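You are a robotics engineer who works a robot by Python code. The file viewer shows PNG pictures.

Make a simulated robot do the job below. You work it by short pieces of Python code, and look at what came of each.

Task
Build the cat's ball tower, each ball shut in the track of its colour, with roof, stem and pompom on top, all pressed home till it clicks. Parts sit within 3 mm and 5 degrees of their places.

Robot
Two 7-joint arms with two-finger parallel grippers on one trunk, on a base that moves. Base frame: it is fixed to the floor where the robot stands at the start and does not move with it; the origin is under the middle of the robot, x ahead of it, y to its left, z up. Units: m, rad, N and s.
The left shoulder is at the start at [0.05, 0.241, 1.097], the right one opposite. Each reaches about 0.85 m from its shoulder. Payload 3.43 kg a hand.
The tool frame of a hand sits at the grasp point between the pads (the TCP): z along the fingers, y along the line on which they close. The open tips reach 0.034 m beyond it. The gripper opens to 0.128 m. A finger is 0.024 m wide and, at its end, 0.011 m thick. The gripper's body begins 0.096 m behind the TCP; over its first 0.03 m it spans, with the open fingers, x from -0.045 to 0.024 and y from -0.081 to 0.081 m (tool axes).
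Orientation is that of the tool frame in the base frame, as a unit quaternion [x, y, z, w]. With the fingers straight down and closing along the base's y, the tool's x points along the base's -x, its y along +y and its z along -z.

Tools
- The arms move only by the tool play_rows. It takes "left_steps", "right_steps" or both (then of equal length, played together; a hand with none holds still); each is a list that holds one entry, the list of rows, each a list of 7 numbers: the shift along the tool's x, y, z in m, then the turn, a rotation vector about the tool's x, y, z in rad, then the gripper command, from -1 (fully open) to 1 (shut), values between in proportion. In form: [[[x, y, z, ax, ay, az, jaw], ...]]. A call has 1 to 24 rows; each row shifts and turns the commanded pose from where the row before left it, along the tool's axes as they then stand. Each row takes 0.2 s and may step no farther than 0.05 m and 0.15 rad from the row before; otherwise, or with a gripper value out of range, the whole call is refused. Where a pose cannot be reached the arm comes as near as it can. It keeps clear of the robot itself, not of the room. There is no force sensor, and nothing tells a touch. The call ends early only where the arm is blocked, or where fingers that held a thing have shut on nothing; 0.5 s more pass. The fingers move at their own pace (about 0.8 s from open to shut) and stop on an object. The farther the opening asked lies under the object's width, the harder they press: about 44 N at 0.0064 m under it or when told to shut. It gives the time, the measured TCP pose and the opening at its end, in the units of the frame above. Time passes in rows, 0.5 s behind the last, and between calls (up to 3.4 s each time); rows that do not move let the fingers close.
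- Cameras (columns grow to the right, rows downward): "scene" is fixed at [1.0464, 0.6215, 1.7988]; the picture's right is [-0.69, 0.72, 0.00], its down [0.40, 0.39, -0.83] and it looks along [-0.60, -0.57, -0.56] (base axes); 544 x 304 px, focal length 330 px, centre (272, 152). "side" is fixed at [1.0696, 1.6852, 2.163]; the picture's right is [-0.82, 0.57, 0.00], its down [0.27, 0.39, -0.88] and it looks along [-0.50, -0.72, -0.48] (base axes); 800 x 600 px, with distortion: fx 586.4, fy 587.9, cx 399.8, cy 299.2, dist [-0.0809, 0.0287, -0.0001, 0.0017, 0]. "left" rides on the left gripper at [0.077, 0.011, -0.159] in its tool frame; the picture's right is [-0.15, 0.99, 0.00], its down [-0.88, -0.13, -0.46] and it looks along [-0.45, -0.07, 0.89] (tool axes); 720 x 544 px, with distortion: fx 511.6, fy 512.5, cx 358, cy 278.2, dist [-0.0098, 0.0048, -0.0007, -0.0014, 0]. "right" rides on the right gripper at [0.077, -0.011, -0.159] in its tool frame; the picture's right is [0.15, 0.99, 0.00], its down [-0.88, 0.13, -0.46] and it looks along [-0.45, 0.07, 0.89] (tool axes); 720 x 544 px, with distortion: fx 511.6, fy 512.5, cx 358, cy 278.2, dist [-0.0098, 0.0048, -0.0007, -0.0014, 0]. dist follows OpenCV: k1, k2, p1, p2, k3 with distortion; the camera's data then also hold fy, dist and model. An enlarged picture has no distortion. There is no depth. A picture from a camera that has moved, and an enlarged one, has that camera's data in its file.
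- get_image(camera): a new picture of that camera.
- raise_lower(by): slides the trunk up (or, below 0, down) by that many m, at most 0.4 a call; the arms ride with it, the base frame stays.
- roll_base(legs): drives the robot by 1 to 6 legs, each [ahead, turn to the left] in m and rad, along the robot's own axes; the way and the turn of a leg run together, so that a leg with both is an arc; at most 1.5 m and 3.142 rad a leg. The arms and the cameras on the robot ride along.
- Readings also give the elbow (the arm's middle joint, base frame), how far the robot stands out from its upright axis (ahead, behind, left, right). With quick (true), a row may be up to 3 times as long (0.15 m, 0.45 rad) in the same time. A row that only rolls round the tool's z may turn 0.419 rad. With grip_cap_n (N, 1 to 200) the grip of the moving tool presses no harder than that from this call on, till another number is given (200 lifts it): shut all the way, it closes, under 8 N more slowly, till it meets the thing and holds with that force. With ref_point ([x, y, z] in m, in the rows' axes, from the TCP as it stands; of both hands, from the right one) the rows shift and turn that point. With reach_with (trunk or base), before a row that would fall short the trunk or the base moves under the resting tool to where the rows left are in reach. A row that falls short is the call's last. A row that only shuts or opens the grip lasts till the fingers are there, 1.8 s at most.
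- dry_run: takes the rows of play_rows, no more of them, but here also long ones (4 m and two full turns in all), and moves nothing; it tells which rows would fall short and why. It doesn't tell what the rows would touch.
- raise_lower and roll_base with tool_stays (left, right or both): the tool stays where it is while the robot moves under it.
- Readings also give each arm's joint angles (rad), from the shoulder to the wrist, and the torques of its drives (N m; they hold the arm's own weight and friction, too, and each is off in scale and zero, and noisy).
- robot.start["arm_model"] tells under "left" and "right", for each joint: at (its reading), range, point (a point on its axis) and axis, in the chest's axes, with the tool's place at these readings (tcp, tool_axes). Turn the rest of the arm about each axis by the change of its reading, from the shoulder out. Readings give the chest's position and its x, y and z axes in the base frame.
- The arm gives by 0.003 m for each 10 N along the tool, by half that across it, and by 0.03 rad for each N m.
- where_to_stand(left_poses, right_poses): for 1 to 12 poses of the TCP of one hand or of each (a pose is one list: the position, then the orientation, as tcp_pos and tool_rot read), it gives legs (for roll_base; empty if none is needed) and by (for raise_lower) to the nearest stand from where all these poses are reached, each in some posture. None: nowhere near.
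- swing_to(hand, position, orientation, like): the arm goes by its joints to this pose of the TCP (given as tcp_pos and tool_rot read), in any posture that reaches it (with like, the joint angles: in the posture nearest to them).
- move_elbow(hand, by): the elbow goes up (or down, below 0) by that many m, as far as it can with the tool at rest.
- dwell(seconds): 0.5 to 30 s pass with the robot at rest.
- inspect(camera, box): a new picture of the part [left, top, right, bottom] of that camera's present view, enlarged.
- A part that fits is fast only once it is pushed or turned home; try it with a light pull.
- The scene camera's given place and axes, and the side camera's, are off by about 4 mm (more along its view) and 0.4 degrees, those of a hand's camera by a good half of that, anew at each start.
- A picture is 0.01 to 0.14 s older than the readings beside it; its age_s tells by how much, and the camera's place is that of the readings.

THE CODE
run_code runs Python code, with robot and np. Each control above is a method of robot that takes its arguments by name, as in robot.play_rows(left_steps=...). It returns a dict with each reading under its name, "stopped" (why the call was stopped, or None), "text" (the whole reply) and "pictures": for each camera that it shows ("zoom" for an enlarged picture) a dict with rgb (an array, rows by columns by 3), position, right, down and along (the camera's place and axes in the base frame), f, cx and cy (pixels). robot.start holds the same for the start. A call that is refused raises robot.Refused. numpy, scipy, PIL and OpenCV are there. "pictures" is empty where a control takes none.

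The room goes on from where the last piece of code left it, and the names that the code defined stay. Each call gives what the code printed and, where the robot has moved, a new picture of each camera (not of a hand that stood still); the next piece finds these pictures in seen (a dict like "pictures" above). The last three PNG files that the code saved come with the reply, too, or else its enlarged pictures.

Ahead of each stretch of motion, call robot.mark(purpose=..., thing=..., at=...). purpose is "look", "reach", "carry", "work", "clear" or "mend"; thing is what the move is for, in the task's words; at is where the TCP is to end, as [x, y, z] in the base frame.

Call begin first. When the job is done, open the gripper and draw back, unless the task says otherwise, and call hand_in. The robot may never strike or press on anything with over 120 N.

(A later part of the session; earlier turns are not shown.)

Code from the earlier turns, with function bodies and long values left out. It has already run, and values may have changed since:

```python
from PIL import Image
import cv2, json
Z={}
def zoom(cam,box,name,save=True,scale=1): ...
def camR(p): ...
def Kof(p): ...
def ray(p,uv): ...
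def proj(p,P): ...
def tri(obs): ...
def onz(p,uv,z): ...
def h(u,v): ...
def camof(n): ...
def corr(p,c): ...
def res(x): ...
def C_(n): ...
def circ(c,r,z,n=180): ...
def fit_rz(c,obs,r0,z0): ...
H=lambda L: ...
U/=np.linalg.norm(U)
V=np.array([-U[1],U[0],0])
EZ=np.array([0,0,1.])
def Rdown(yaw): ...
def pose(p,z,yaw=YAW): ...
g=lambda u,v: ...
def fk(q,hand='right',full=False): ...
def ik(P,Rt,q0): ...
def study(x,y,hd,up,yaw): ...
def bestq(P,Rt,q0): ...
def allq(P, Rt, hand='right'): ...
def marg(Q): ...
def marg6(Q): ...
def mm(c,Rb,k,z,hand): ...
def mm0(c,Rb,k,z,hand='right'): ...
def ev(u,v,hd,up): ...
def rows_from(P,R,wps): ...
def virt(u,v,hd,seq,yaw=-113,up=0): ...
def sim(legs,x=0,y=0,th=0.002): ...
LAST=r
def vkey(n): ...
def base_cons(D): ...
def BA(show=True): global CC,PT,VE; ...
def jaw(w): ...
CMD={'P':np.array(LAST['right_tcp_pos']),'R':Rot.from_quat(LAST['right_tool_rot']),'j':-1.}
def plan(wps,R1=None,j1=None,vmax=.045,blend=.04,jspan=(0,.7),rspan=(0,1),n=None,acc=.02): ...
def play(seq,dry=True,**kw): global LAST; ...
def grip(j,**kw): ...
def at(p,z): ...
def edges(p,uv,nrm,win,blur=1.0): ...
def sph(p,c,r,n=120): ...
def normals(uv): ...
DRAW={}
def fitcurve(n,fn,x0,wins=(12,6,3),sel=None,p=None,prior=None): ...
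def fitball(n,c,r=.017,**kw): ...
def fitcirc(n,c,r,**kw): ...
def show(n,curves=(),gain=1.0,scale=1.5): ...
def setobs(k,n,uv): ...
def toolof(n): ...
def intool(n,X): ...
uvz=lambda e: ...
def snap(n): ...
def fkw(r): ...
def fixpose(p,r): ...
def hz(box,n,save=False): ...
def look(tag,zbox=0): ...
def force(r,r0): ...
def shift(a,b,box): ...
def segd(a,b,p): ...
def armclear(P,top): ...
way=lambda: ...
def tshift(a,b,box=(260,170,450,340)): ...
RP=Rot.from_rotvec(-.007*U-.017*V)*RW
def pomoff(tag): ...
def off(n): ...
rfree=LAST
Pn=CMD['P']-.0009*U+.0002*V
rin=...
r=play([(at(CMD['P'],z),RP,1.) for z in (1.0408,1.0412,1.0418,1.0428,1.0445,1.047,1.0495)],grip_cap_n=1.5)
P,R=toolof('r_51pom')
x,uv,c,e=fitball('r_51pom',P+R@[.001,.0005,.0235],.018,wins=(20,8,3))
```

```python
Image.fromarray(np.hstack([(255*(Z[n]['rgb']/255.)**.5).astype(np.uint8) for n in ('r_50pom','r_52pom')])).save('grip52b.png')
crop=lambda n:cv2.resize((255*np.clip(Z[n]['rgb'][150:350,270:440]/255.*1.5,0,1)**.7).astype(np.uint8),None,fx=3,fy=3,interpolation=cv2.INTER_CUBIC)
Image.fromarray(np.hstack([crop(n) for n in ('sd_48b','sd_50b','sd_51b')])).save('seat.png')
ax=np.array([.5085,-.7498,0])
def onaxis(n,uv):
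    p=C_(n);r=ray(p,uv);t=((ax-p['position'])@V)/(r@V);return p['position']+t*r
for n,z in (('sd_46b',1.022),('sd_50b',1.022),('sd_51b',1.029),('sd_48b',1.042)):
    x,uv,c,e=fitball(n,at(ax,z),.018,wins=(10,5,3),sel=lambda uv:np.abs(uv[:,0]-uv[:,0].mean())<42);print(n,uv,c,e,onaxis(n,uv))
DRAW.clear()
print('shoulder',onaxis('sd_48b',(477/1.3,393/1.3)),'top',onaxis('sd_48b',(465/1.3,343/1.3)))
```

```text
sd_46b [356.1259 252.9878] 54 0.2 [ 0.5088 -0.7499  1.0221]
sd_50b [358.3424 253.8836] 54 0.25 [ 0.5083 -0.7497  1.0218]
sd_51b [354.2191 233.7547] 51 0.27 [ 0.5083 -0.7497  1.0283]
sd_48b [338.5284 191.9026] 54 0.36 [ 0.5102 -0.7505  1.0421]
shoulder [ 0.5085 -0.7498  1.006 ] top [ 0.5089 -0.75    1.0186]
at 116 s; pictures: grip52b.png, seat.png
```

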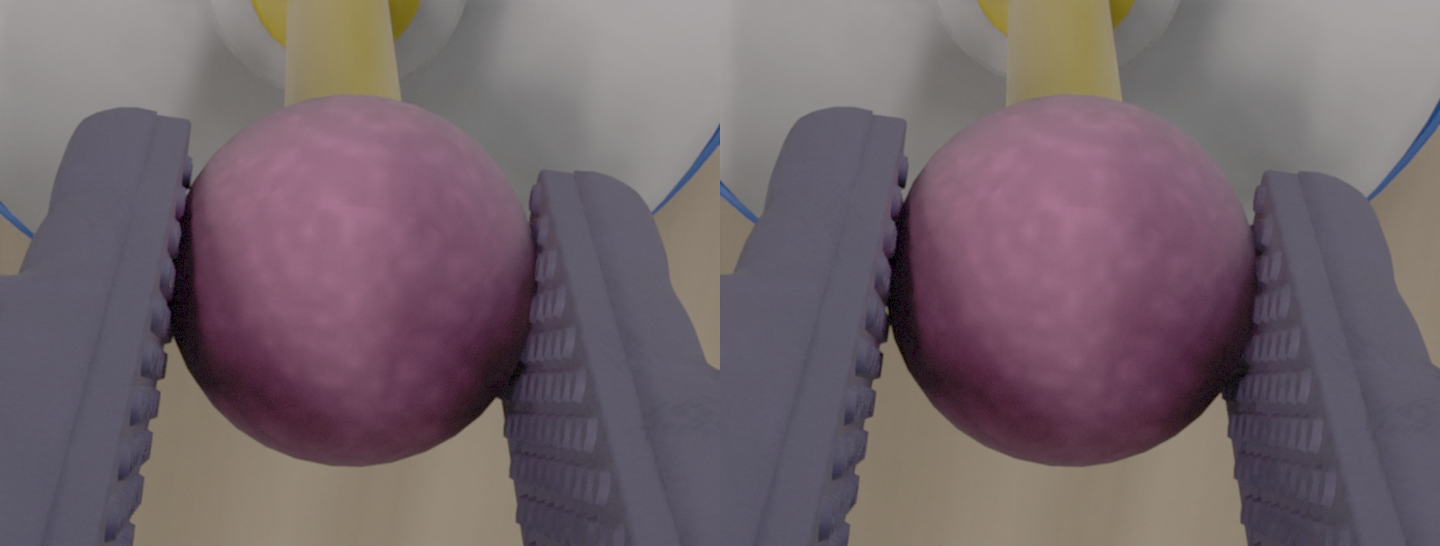

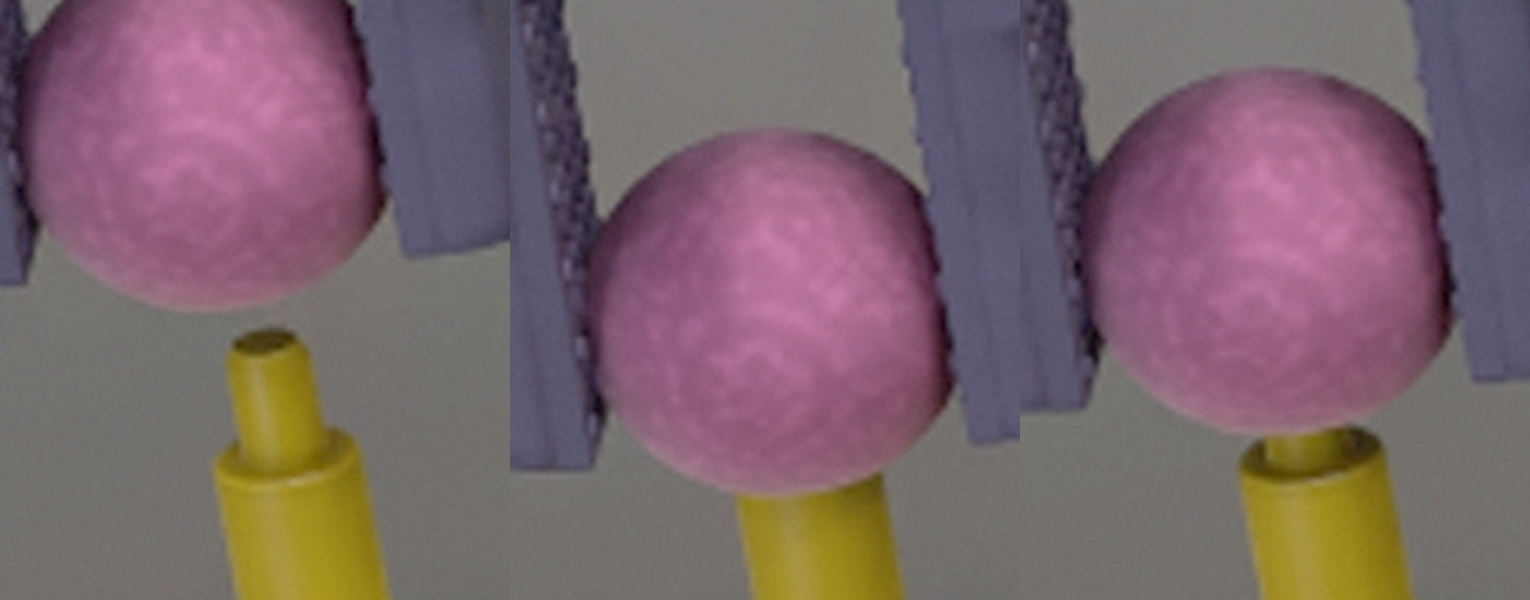

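```python
robot.mark(purpose="mend", thing="pompom (lift clear to press again)", at=at(CMD['P'],1.062).tolist())
r=play(plan([at(CMD['P'],1.0645)],vmax=.006),grip_cap_n=200)
o=pomoff('53');print('texture',tshift('r_43pom','r_53pom'));DRAW.clear()
assert np.abs(o[:2]).max()<.003 and r['right_grip_width']<.034
Pn=CMD['P']-(o@U-.0007)*.8*U-(o@V)*.8*V
robot.mark(purpose="work", thing="pompom (press home again)", at=at(Pn,1.041).tolist())
r=play([(at(Pn,z),RP,1.) for z in (1.0625,1.0595,1.0565,1.0535,1.0505)])
o=pomoff('54');print(force(r,rfree));DRAW.clear()
if r['right_tcp_pos'][2]<1.052:
    rin2=LAST
    r=play(plan([at(CMD['P']+.0004*U,1.0282)],vmax=.005));print('force on hand',force(r,rin2));zs=r['right_tcp_pos'][2]
    o=pomoff('55');print('texture',tshift('r_43pom','r_55pom'));DRAW.clear()
look('55',10)
zoom("side",[178,262,208,292],"sd_55b",save=False);show('sd_55b',[],gain=1.4,scale=1.3)
def pomz(n,z=1.022):
    x,uv,c,e=fitball(n,at(ax,z),.018,wins=(14,6,3),sel=lambda uv:np.abs(uv[:,0]-uv[:,0].mean())<42);DRAW.clear();print(n,uv,c,e,onaxis(n,uv))
pomz('sd_55b')
```

```text
5 rows t 117.3 stopped None tcp [0.507, -0.7507, 1.0651] err uvz mm [-2.   1.   0.6] rot uvz [ 0.003 -0.007 -0.002] w 0.0334 chest [0.1593, -0.2875, 1.0958]
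   q [1.126, 2.522, -0.862, 1.902, -1.087, 1.817, -1.108] tq [-4.37, 4.1, 5.35, -2.24, -0.05, -0.04, 0.01]
r_53pom 3.91 times; it has an f, cx and cy of its own (546, 720, 3)
r_53stem 4.97 times; it has an f, cx and cy of its own (546, 720, 3)
r_53stem centre - tip by picture [ 0.1  0.7 24.7] r 0.0127 93 0.72 tip [ 0.5081 -0.7507  1.0197]
texture (0, 0, 0.93)
5 rows t 118.7 stopped None tcp [0.5075, -0.7501, 1.0479] err uvz mm [-2.2  2.3 -2.6] rot uvz [ 0.003 -0.007 -0.002] w 0.0334 chest [0.1593, -0.2876, 1.0958]
   q [1.152, 2.525, -0.911, 1.937, -1.112, 1.784, -1.103] tq [-4.16, 4.45, 5.51, -1.96, -0.1, -0.04, 0.0]
r_54pom 3.91 times; it has an f, cx and cy of its own (546, 720, 3)
r_54stem 4.97 times; it has an f, cx and cy of its own (546, 720, 3)
r_54stem centre - tip by picture [-0.  -0.1  7.6] r 0.0126 97 0.76 tip [ 0.5083 -0.7497  1.0197]
[-0.5 -0.   1.7]
7 rows t 120.1 stopped None tcp [0.5067, -0.7517, 1.0407] err uvz mm [-2.7  0.5 12.5] rot uvz [ 0.005 -0.018 -0.004] w 0.0334 chest [0.1581, -0.2858, 1.097]
   q [1.173, 2.529, -0.944, 1.955, -1.129, 1.759, -1.105] tq [-5.34, 1.01, -3.17, 1.3, -0.45, 0.31, 0.05]
force on hand [-0.5  2.2 30.7]
r_55pom 3.91 times; it has an f, cx and cy of its own (546, 720, 3)
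r_55stem 4.97 times; it has an f, cx and cy of its own (546, 720, 3)
r_55stem centre - tip by picture [-0.4  0.2  0.3] r 0.0126 89 0.72 tip [ 0.5082 -0.7513  1.0197]
texture (2, 2, 0.92)
sd_55 9.91 times; it has an f, cx and cy of its own (602, 800, 3)
sc_55 5.43 times; it has an f, cx and cy of its own (304, 544, 3)
sd_55b 15.05 times; it has an f, cx and cy of its own (602, 800, 3)
sd_55b [358.1226 253.4585] 54 0.27 [ 0.5083 -0.7497  1.0219]
at 120 s; pictures: scene, right, side, sd_55.png, sc_55.png, sd_55b_o.png
```

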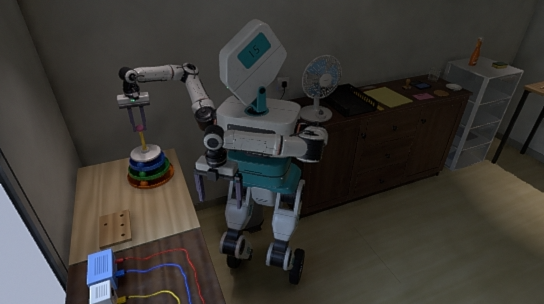

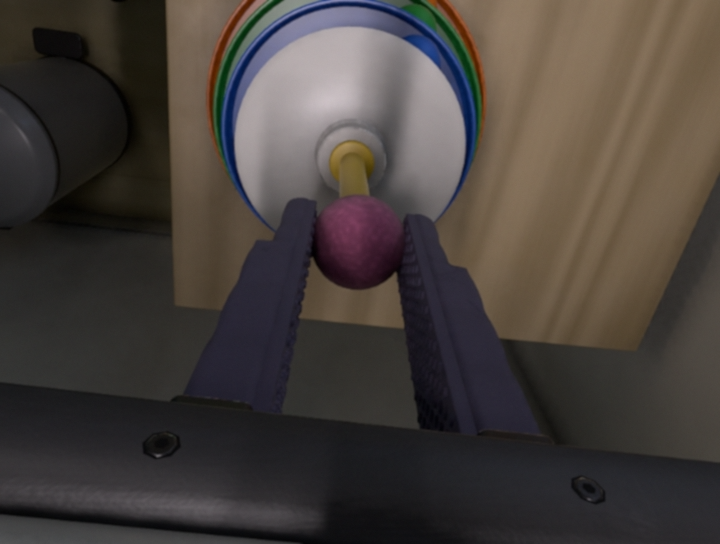

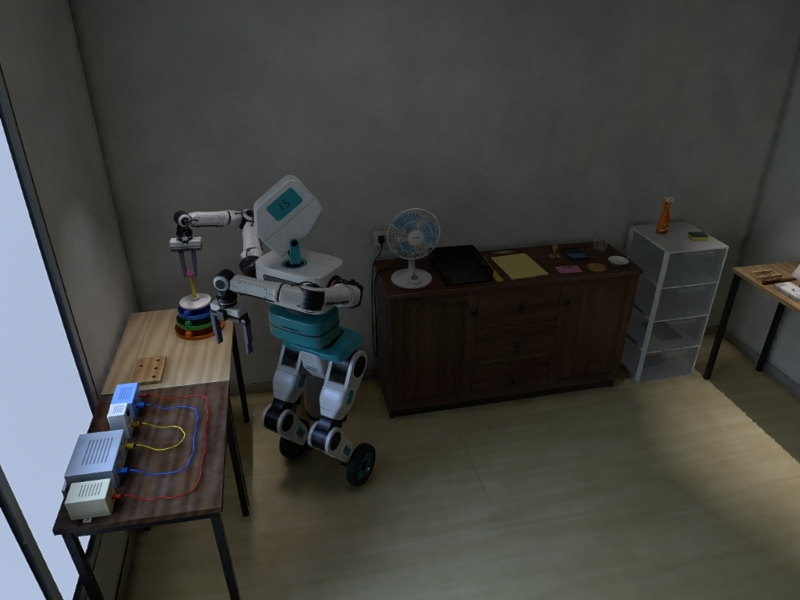

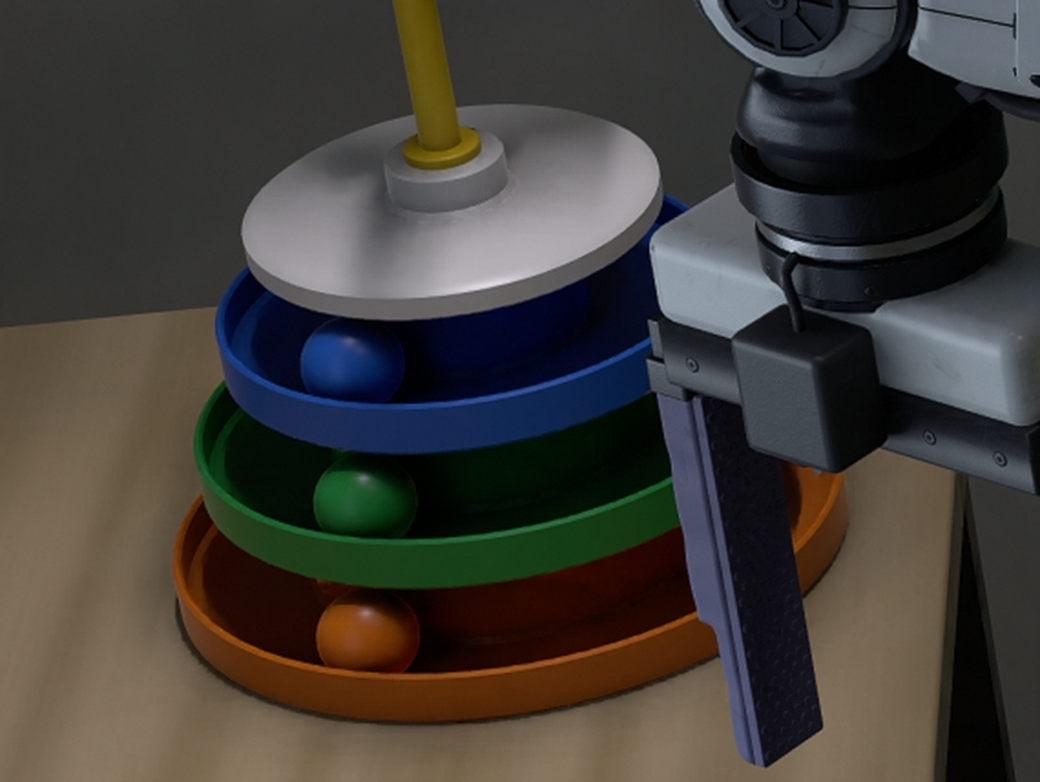

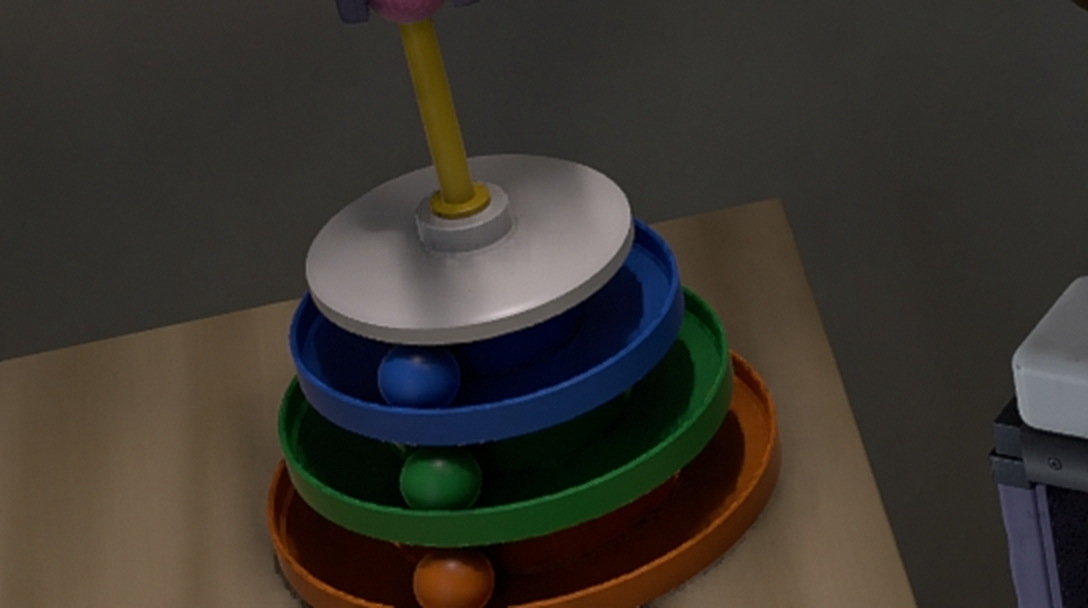

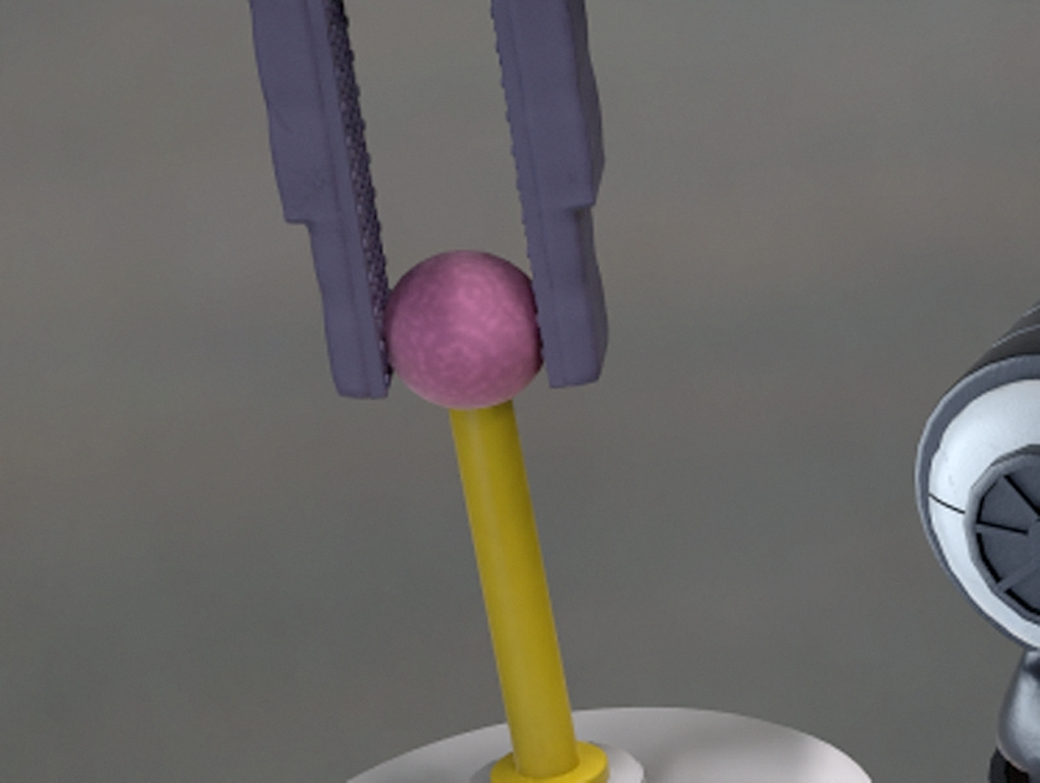

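```python
robot.mark(purpose="work", thing="pompom (light pull to check)", at=at(CMD['P'],1.045).tolist())
r=play([(at(CMD['P'],z),RP,1.) for z in (1.032,1.037,1.0402)]);print('force on hand',force(r,rin2))
r=grip(jaw(.040));print('force on hand',force(r,rin2))
def pomtool(tag,z=.0205):
    n='r_%spom'%tag;hz([280,170,440,310],n);P,R=toolof(n)
    x,uv,c,e=fitball(n,P+R@[.001,.0005,z],.018,wins=(26,12,6,3));t=intool(n,x);print('pompom in tool',t,c,e);show(n,gain=1.3,scale=1.2);return t
t=pomtool('56')
zoom("side",[178,262,208,292],"sd_56b",save=False);pomz('sd_56b');show('sd_56b',[],gain=1.4,scale=1.3)
```

```text
3 rows t 120.9 stopped None tcp [0.508, -0.7513, 1.041] err uvz mm [-1.7  1.4  0.8] rot uvz [ 0.006 -0.009 -0.004] w 0.0334 chest [0.1597, -0.2868, 1.0954]
   q [1.166, 2.527, -0.935, 1.95, -1.122, 1.766, -1.105] tq [-5.29, 3.71, 4.49, -2.48, -0.68, 0.13, 0.0]
force on hand [-1.   2.5  3.6]
1 rows t 121.8 stopped None tcp [0.5075, -0.7508, 1.0411] err uvz mm [-2.3  1.7  0.9] rot uvz [ 0.003  0.003 -0.004] w 0.0404 chest [0.1599, -0.2873, 1.0957]
   q [1.157, 2.522, -0.937, 1.946, -1.122, 1.772, -1.101] tq [-4.95, 3.68, 5.51, -2.65, -0.08, 0.13, -0.04]
force on hand [ 0.1  0.3 -0.2]
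r_56pom 3.91 times; it has an f, cx and cy of its own (546, 720, 3)
pompom in tool [ 0.0016 -0.0001  0.0197] 90 0.39
sd_56b 15.05 times; it has an f, cx and cy of its own (602, 800, 3)
sd_56b [356.5384 253.8012] 54 0.3 [ 0.5087 -0.7499  1.0219]
at 122 s; pictures: scene, right, side, r_56pom_o.png, sd_56b_o.png
```

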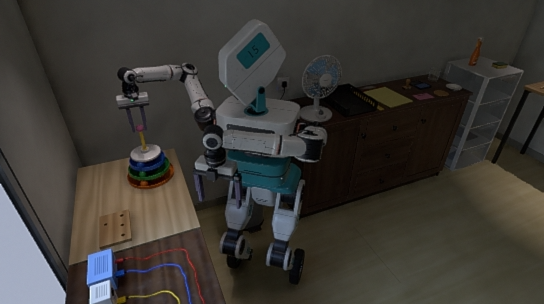

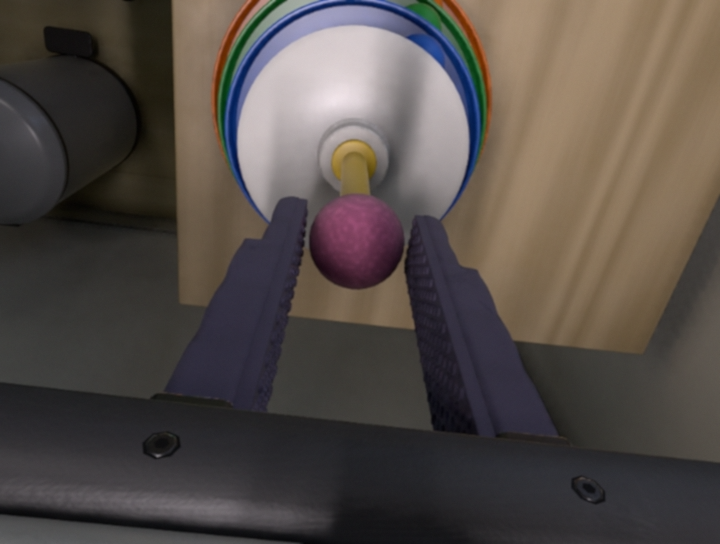

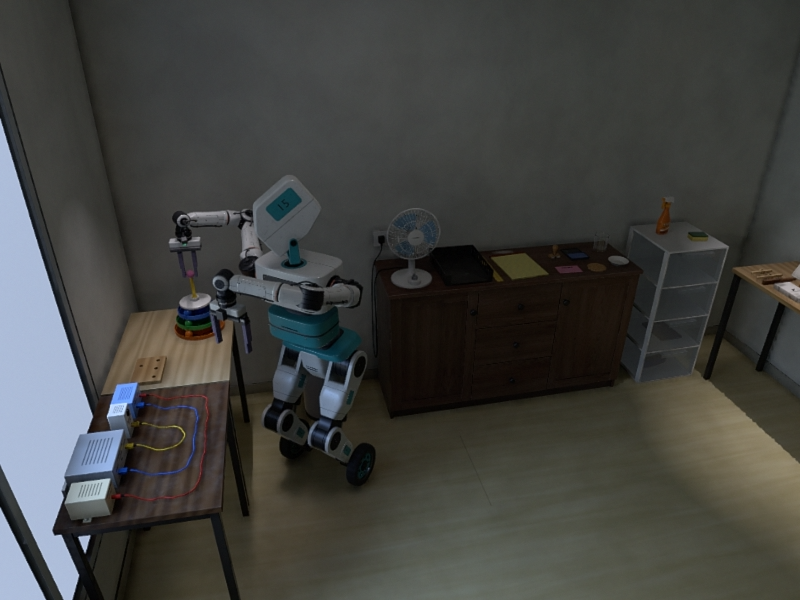

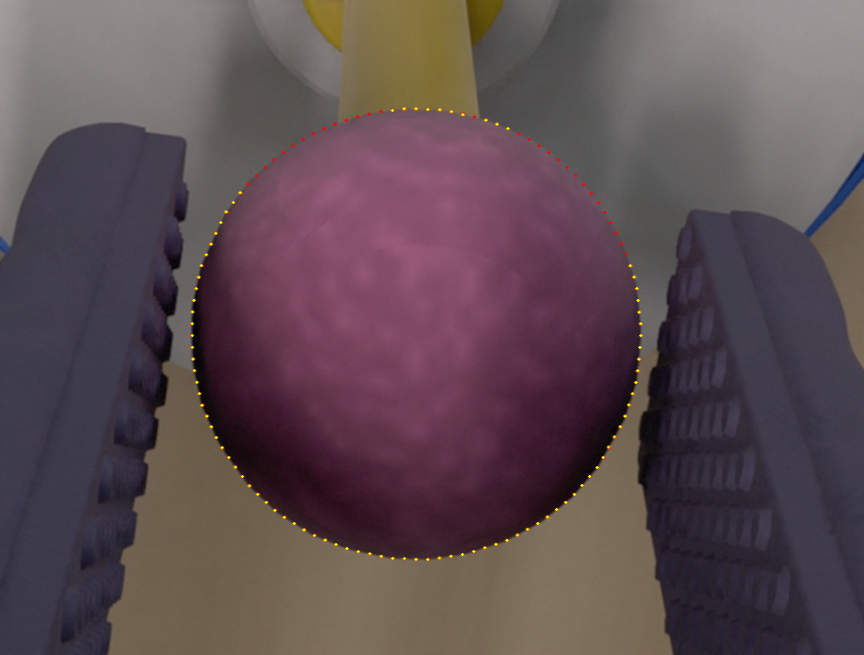

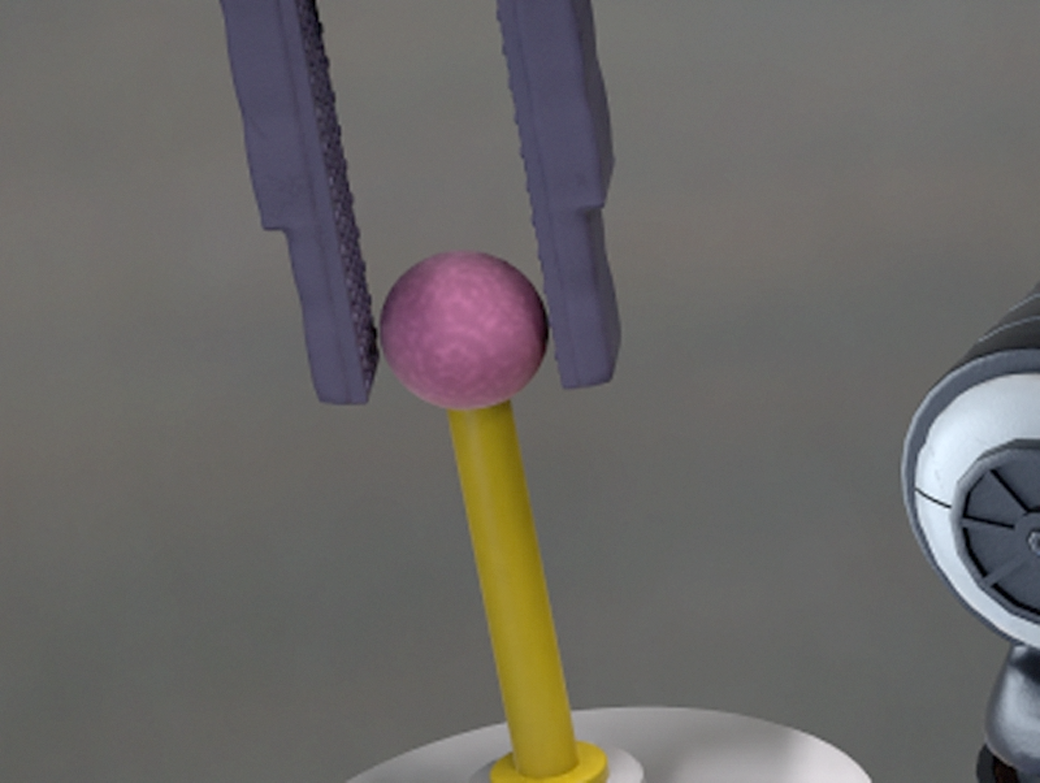

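```python
Pg=CMD['P']-.0005*U
r=play([(Pg,RP,1.),(Pg,RP,1.)],grip_cap_n=1);print('force on hand',force(r,rin2))
t=pomtool('57')
zoom("side",[178,262,208,292],"sd_57b",save=False);pomz('sd_57b')
print('left finger vs 33.3 mm',shift('r_50pom','r_57pom',(40,90,175,200)))
```

```text
2 rows t 123.0 stopped None tcp [0.5065, -0.7516, 1.0406] err uvz mm [-2.5  0.6  0.4] rot uvz [ 0.003 -0.004 -0.004] w 0.0343 chest [0.1599, -0.2872, 1.0957]
   q [1.161, 2.525, -0.937, 1.95, -1.124, 1.77, -1.103] tq [-4.6, 4.31, 4.74, -1.74, 0.2, 0.29, -0.01]
force on hand [ 1.6 -0.2  1.9]
r_57pom 3.91 times; it has an f, cx and cy of its own (546, 720, 3)
pompom in tool [0.0023 0.0005 0.0199] 92 0.52
sd_57b 15.05 times; it has an f, cx and cy of its own (602, 800, 3)
sd_57b [357.5278 253.867 ] 54 0.29 [ 0.5085 -0.7498  1.0218]
left finger vs 33.3 mm (-4.7, -0.6, 1.0)
at 123 s; pictures: scene, right, side, r_57pom_o.png
```

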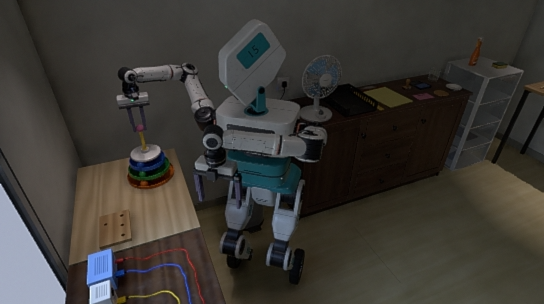

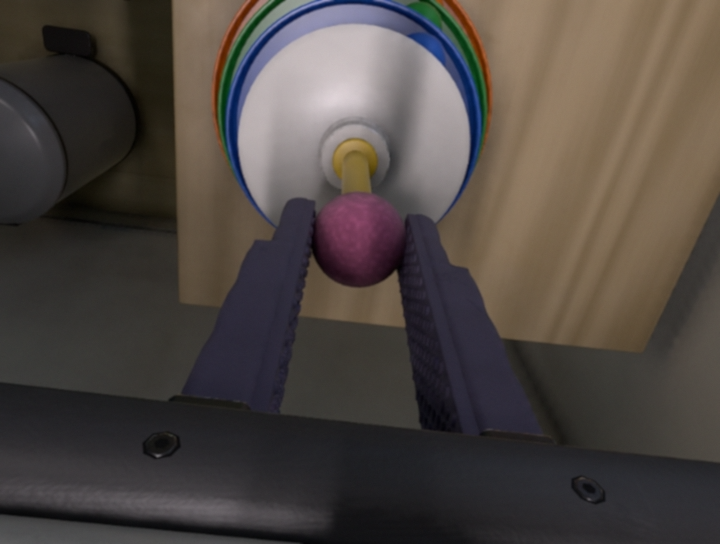

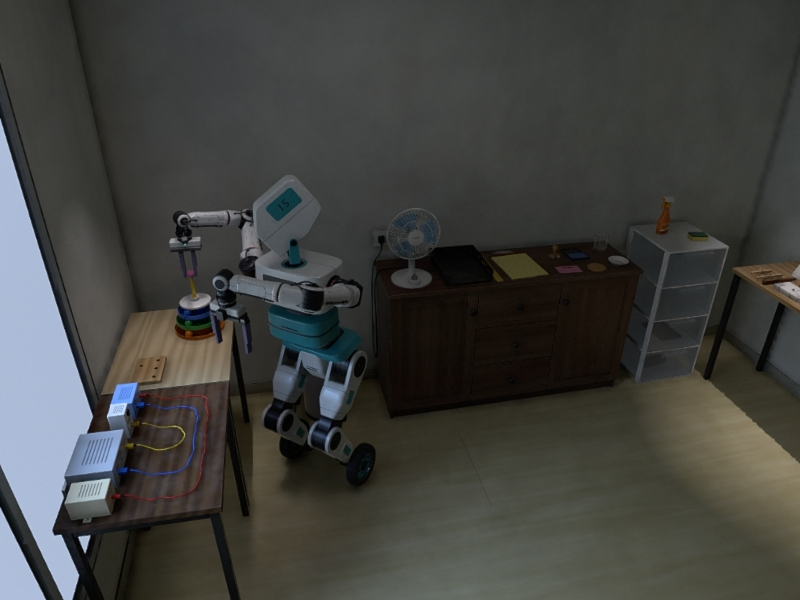

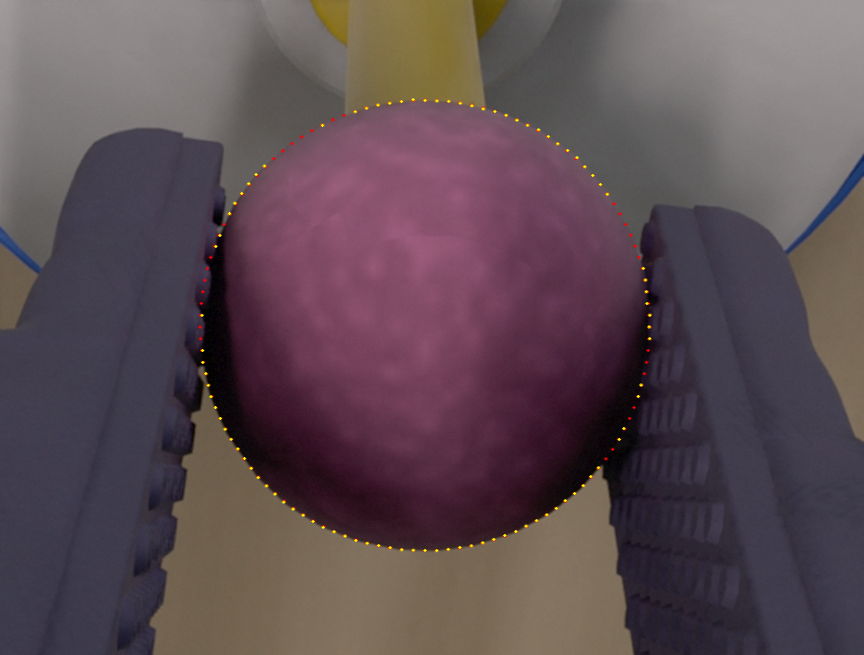

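```python
ref={'right_joint torques':[-4.45,4.35,5.48,-2.38,-.03,.03,0]}
def hp(a,b,box,m=14):
    l,t,rr,bb=box
    def f(n):
        g_=np.log(Z[n]['rgb'].astype(np.float32).sum(2)+10);return cv2.GaussianBlur(g_,(0,0),2)-cv2.GaussianBlur(g_,(0,0),7)
    c=cv2.matchTemplate(f(b)[t-m:bb+m,l-m:rr+m],f(a)[t:bb,l:rr],cv2.TM_CCOEFF_NORMED);y,x=np.unravel_index(c.argmax(),c.shape)
    sub=lambda a,b,c_:(a-c_)/(2*(a-2*b+c_))
    return (round(float(x-m+sub(*c[y,x-1:x+2])),2),round(float(y-m+sub(*c[y-1:y+2,x])),2)) if 0<x<2*m and 0<y<2*m else (x-m,y-m)
def probe(k):
    zoom("side",[178,262,208,292],"sd_p%d"%k,save=False);hz([280,170,440,310],'r_p%d'%k)
    up=-shift('sd_57b','sd_p%d'%k,(320,183,395,325))[1]/3.;col=-shift('sd_57b','sd_p%d'%k,(360,540,480,576))[1]/3.
    slip=-hp('r_57pom','r_p%d'%k,(260,170,450,340))[1]/4.4;F=force(LAST,ref)
    print('step',k,'pompom up mm',round(up,2),'collar up',round(col,2),'slip mm',round(slip,2),'force',F);return up-col,slip,F[2]
for k in range(5):
    r=play([(CMD['P']+.0006*EZ,RP,1.)],dry=False)
    up,slip,F=probe(k)
    if up>.3 or slip>.3 or F<-1.8: break
```

```text
1 rows t 123.6 stopped None tcp [0.5069, -0.7514, 1.0406] err uvz mm [-2.2  0.9 -0.2] rot uvz [-0.001  0.001 -0.004] w 0.0343 chest [0.159, -0.2877, 1.0952]
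   q [1.157, 2.524, -0.935, 1.948, -1.122, 1.772, -1.101] tq [-4.63, 3.46, 5.74, -2.13, 0.27, -0.04, 0.06]
sd_p0 15.05 times; it has an f, cx and cy of its own (602, 800, 3)
r_p0 3.91 times; it has an f, cx and cy of its own (546, 720, 3)
step 0 pompom up mm -0.07 collar up 0.0 slip mm 0.06 force [ 0.1 -1.6 -0.1]
1 rows t 123.8 stopped None tcp [0.507, -0.7514, 1.0406] err uvz mm [-2.1  0.9 -0.8] rot uvz [-0.001  0.001 -0.004] w 0.0343 chest [0.1591, -0.2878, 1.0952]
   q [1.157, 2.524, -0.935, 1.948, -1.122, 1.772, -1.101] tq [-5.06, 3.47, 5.78, -2.43, 0.29, -0.12, -0.02]
sd_p1 15.05 times; it has an f, cx and cy of its own (602, 800, 3)
r_p1 3.91 times; it has an f, cx and cy of its own (546, 720, 3)
step 1 pompom up mm -0.2 collar up 0.0 slip mm 0.04 force [-0.2 -1.5 -0.4]
1 rows t 124.1 stopped None tcp [0.5068, -0.7515, 1.041] err uvz mm [-2.2  0.8 -1. ] rot uvz [-0.001  0.001 -0.004] w 0.0343 chest [0.159, -0.2878, 1.0952]
   q [1.157, 2.524, -0.935, 1.948, -1.122, 1.772, -1.101] tq [-4.75, 3.18, 5.82, -2.4, 0.29, -0.24, -0.05]
sd_p2 15.05 times; it has an f, cx and cy of its own (602, 800, 3)
r_p2 3.91 times; it has an f, cx and cy of its own (546, 720, 3)
step 2 pompom up mm -0.2 collar up -0.0 slip mm 0.05 force [-0.7 -1.9 -0.1]
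1 rows t 124.5 stopped None tcp [0.5068, -0.7516, 1.041] err uvz mm [-2.2  0.7 -1.6] rot uvz [ 0.002 -0.001 -0.004] w 0.0343 chest [0.1591, -0.2878, 1.0952]
   q [1.157, 2.522, -0.935, 1.946, -1.122, 1.772, -1.103] tq [-4.4, 4.57, 6.7, -2.78, 0.23, -0.06, -0.07]
sd_p3 15.05 times; it has an f, cx and cy of its own (602, 800, 3)
r_p3 3.91 times; it has an f, cx and cy of its own (546, 720, 3)
step 3 pompom up mm -0.2 collar up -0.0 slip mm 0.06 force [ 0.2 -1.1 -4.2]
at 125 s; pictures: scene, side, 392_zoom.png, 394_zoom.png, 395_zoom.png
```

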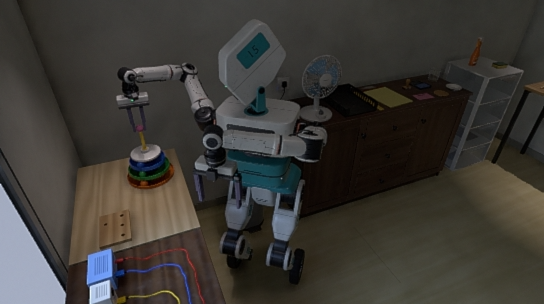

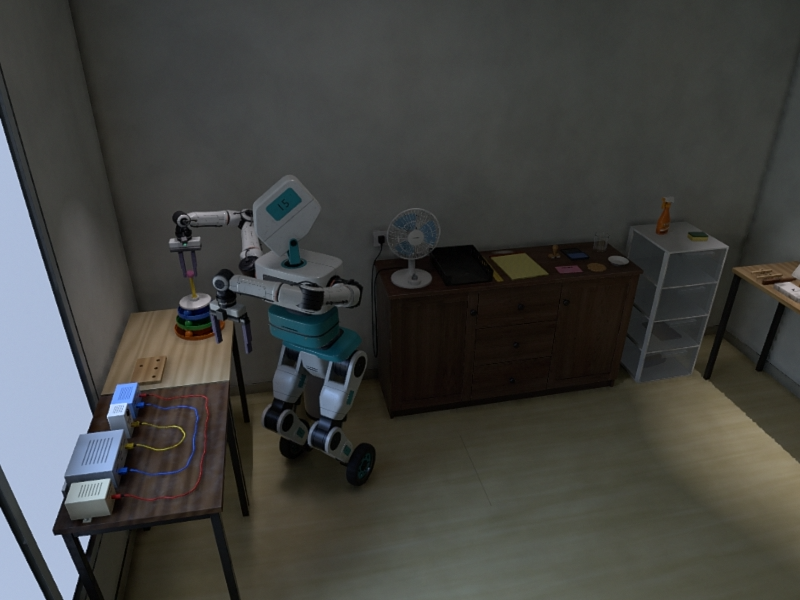

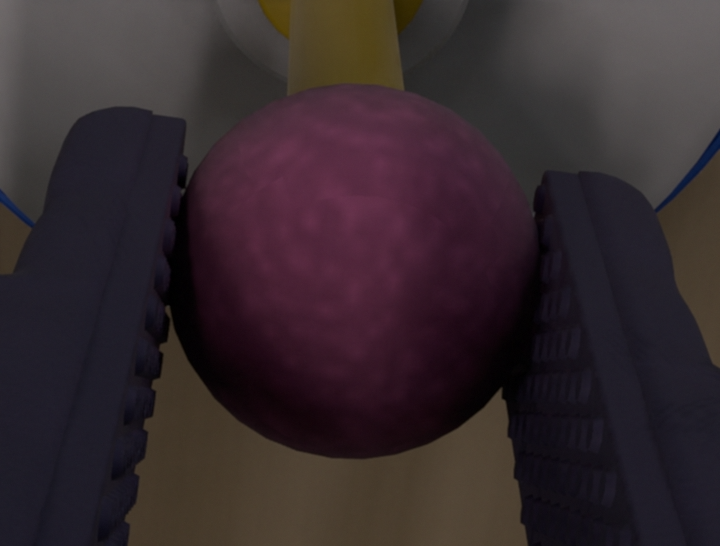

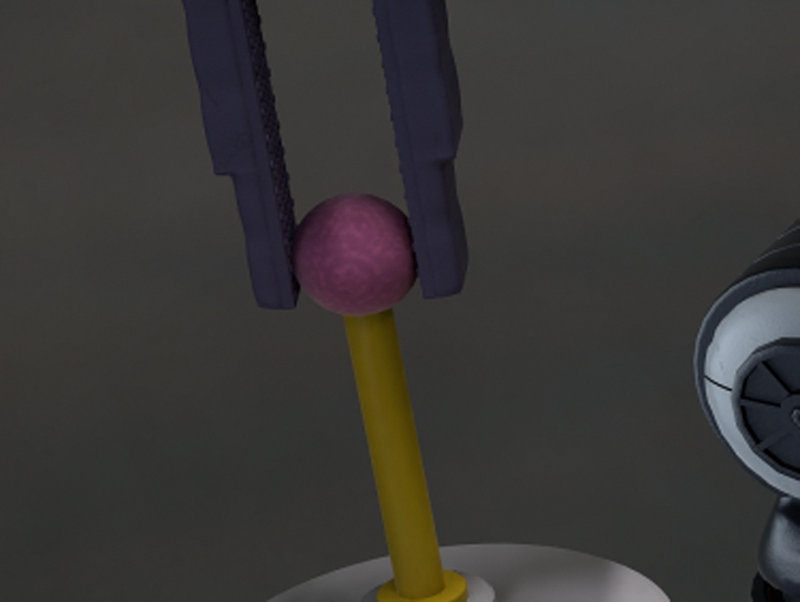

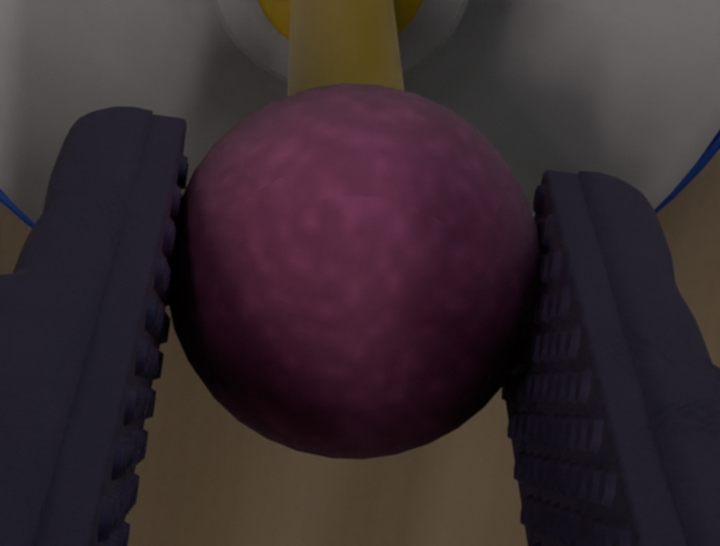

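```python
for k in (4,5):
    LAST=robot.dwell(seconds=0.5);print(LAST['t'],LAST['right_tcp_pos'],CMD['P'],LAST['right_joint torques'],LAST['chest position'],LAST['right_grip_width'])
    probe(k)
pomz('sd_p5');show('sd_p5',[],gain=1.4,scale=1.3)
```

```text
125.0 [0.5068, -0.7517, 1.041] [ 0.5086 -0.7531  1.0426] [-3.99, 4.63, 6.31, -2.81, 0.06, -0.11, -0.01] [0.1592, -0.2878, 1.0952] 0.0343
sd_p4 15.05 times; it has an f, cx and cy of its own (602, 800, 3)
r_p4 3.91 times; it has an f, cx and cy of its own (546, 720, 3)
step 4 pompom up mm -0.13 collar up -0.03 slip mm 0.07 force [-0.3 -0.5 -3. ]
125.5 [0.5068, -0.7517, 1.041] [ 0.5086 -0.7531  1.0426] [-4.16, 4.63, 6.39, -2.64, 0.0, -0.12, 0.01] [0.1592, -0.2878, 1.0952] 0.0343
sd_p5 15.05 times; it has an f, cx and cy of its own (602, 800, 3)
r_p5 3.91 times; it has an f, cx and cy of its own (546, 720, 3)
step 5 pompom up mm -0.1 collar up -0.03 slip mm 0.07 force [-0.4 -0.5 -3. ]
sd_p5 [355.755  254.1355] 54 0.32 [ 0.5089 -0.75    1.0218]
at 126 s; pictures: scene, side, sd_p5_o.png
```

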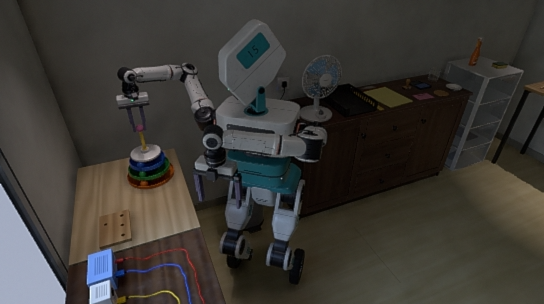

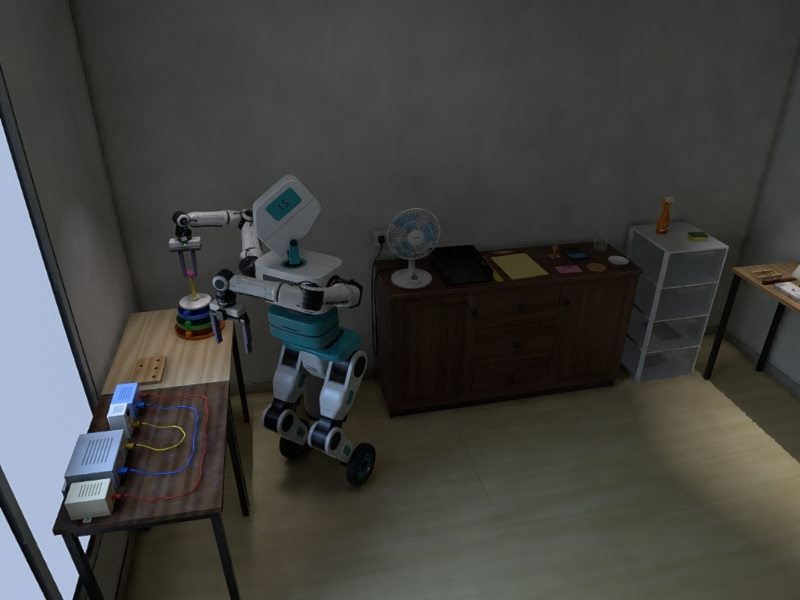

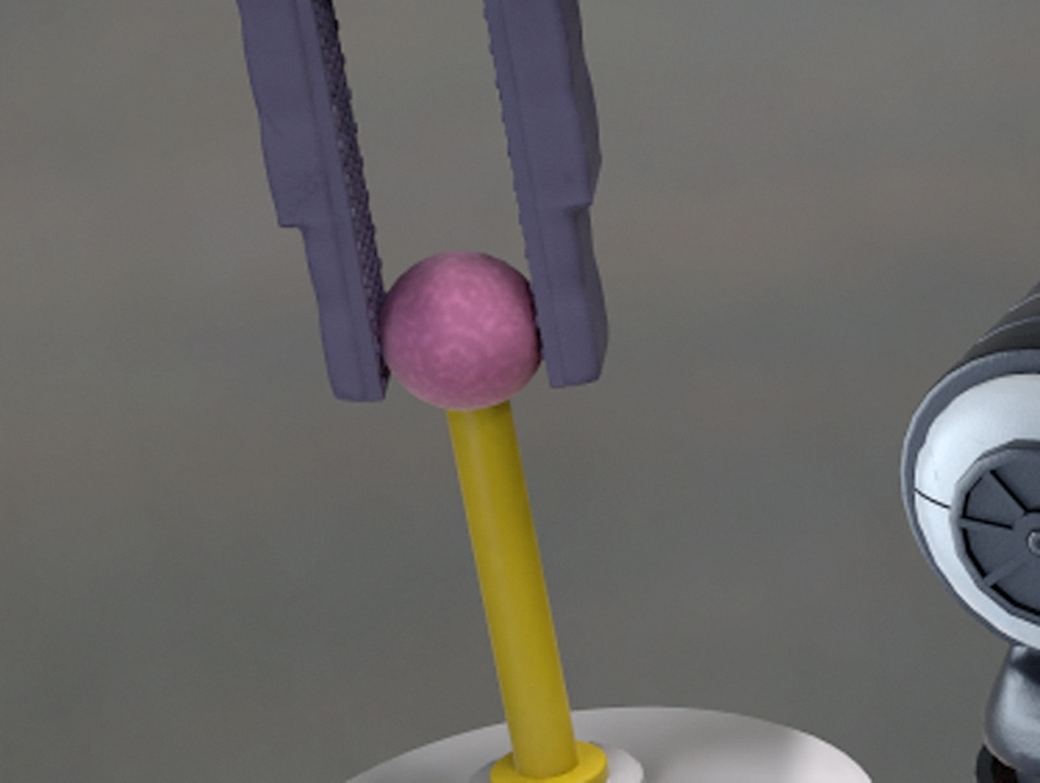

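```python
end=at(CMD['P']+.17*V+.02*U,1.095)
robot.mark(purpose="clear", thing="pompom", at=end.tolist())
r=grip(jaw(.062));print(force(r,ref))
t=pomtool('58')
zoom("side",[178,262,208,292],"sd_58b",save=False);pomz('sd_58b');show('sd_58b',[],gain=1.4,scale=1.3)
print(robot.dry_run(right_steps=[rows_from(CMD['P'],CMD['R'],plan([at(CMD['P']+.035*V,1.09),end],j1=-1))])['text'])
```

```text
1 rows t 126.3 stopped None tcp [0.5075, -0.7528, 1.0415] err uvz mm [-1.1 -0.2 -1.1] rot uvz [ 0.002 -0.001 -0.006] w 0.0625 chest [0.1592, -0.2877, 1.0953]
   q [1.155, 2.522, -0.934, 1.943, -1.121, 1.773, -1.103] tq [-4.79, 3.68, 5.41, -2.22, -0.02, 0.03, -0.01]
[-0.2 -0.3  0.9]
r_58pom 3.91 times; it has an f, cx and cy of its own (546, 720, 3)
pompom in tool [0.0023 0.0001 0.0208] 108 0.39
sd_58b 15.05 times; it has an f, cx and cy of its own (602, 800, 3)
sd_58b [356.4879 253.9335] 54 0.35 [ 0.5087 -0.7499  1.0218]
every row is in reach
at 126 s; pictures: scene, right, side, r_58pom_o.png, sd_58b_o.png
```

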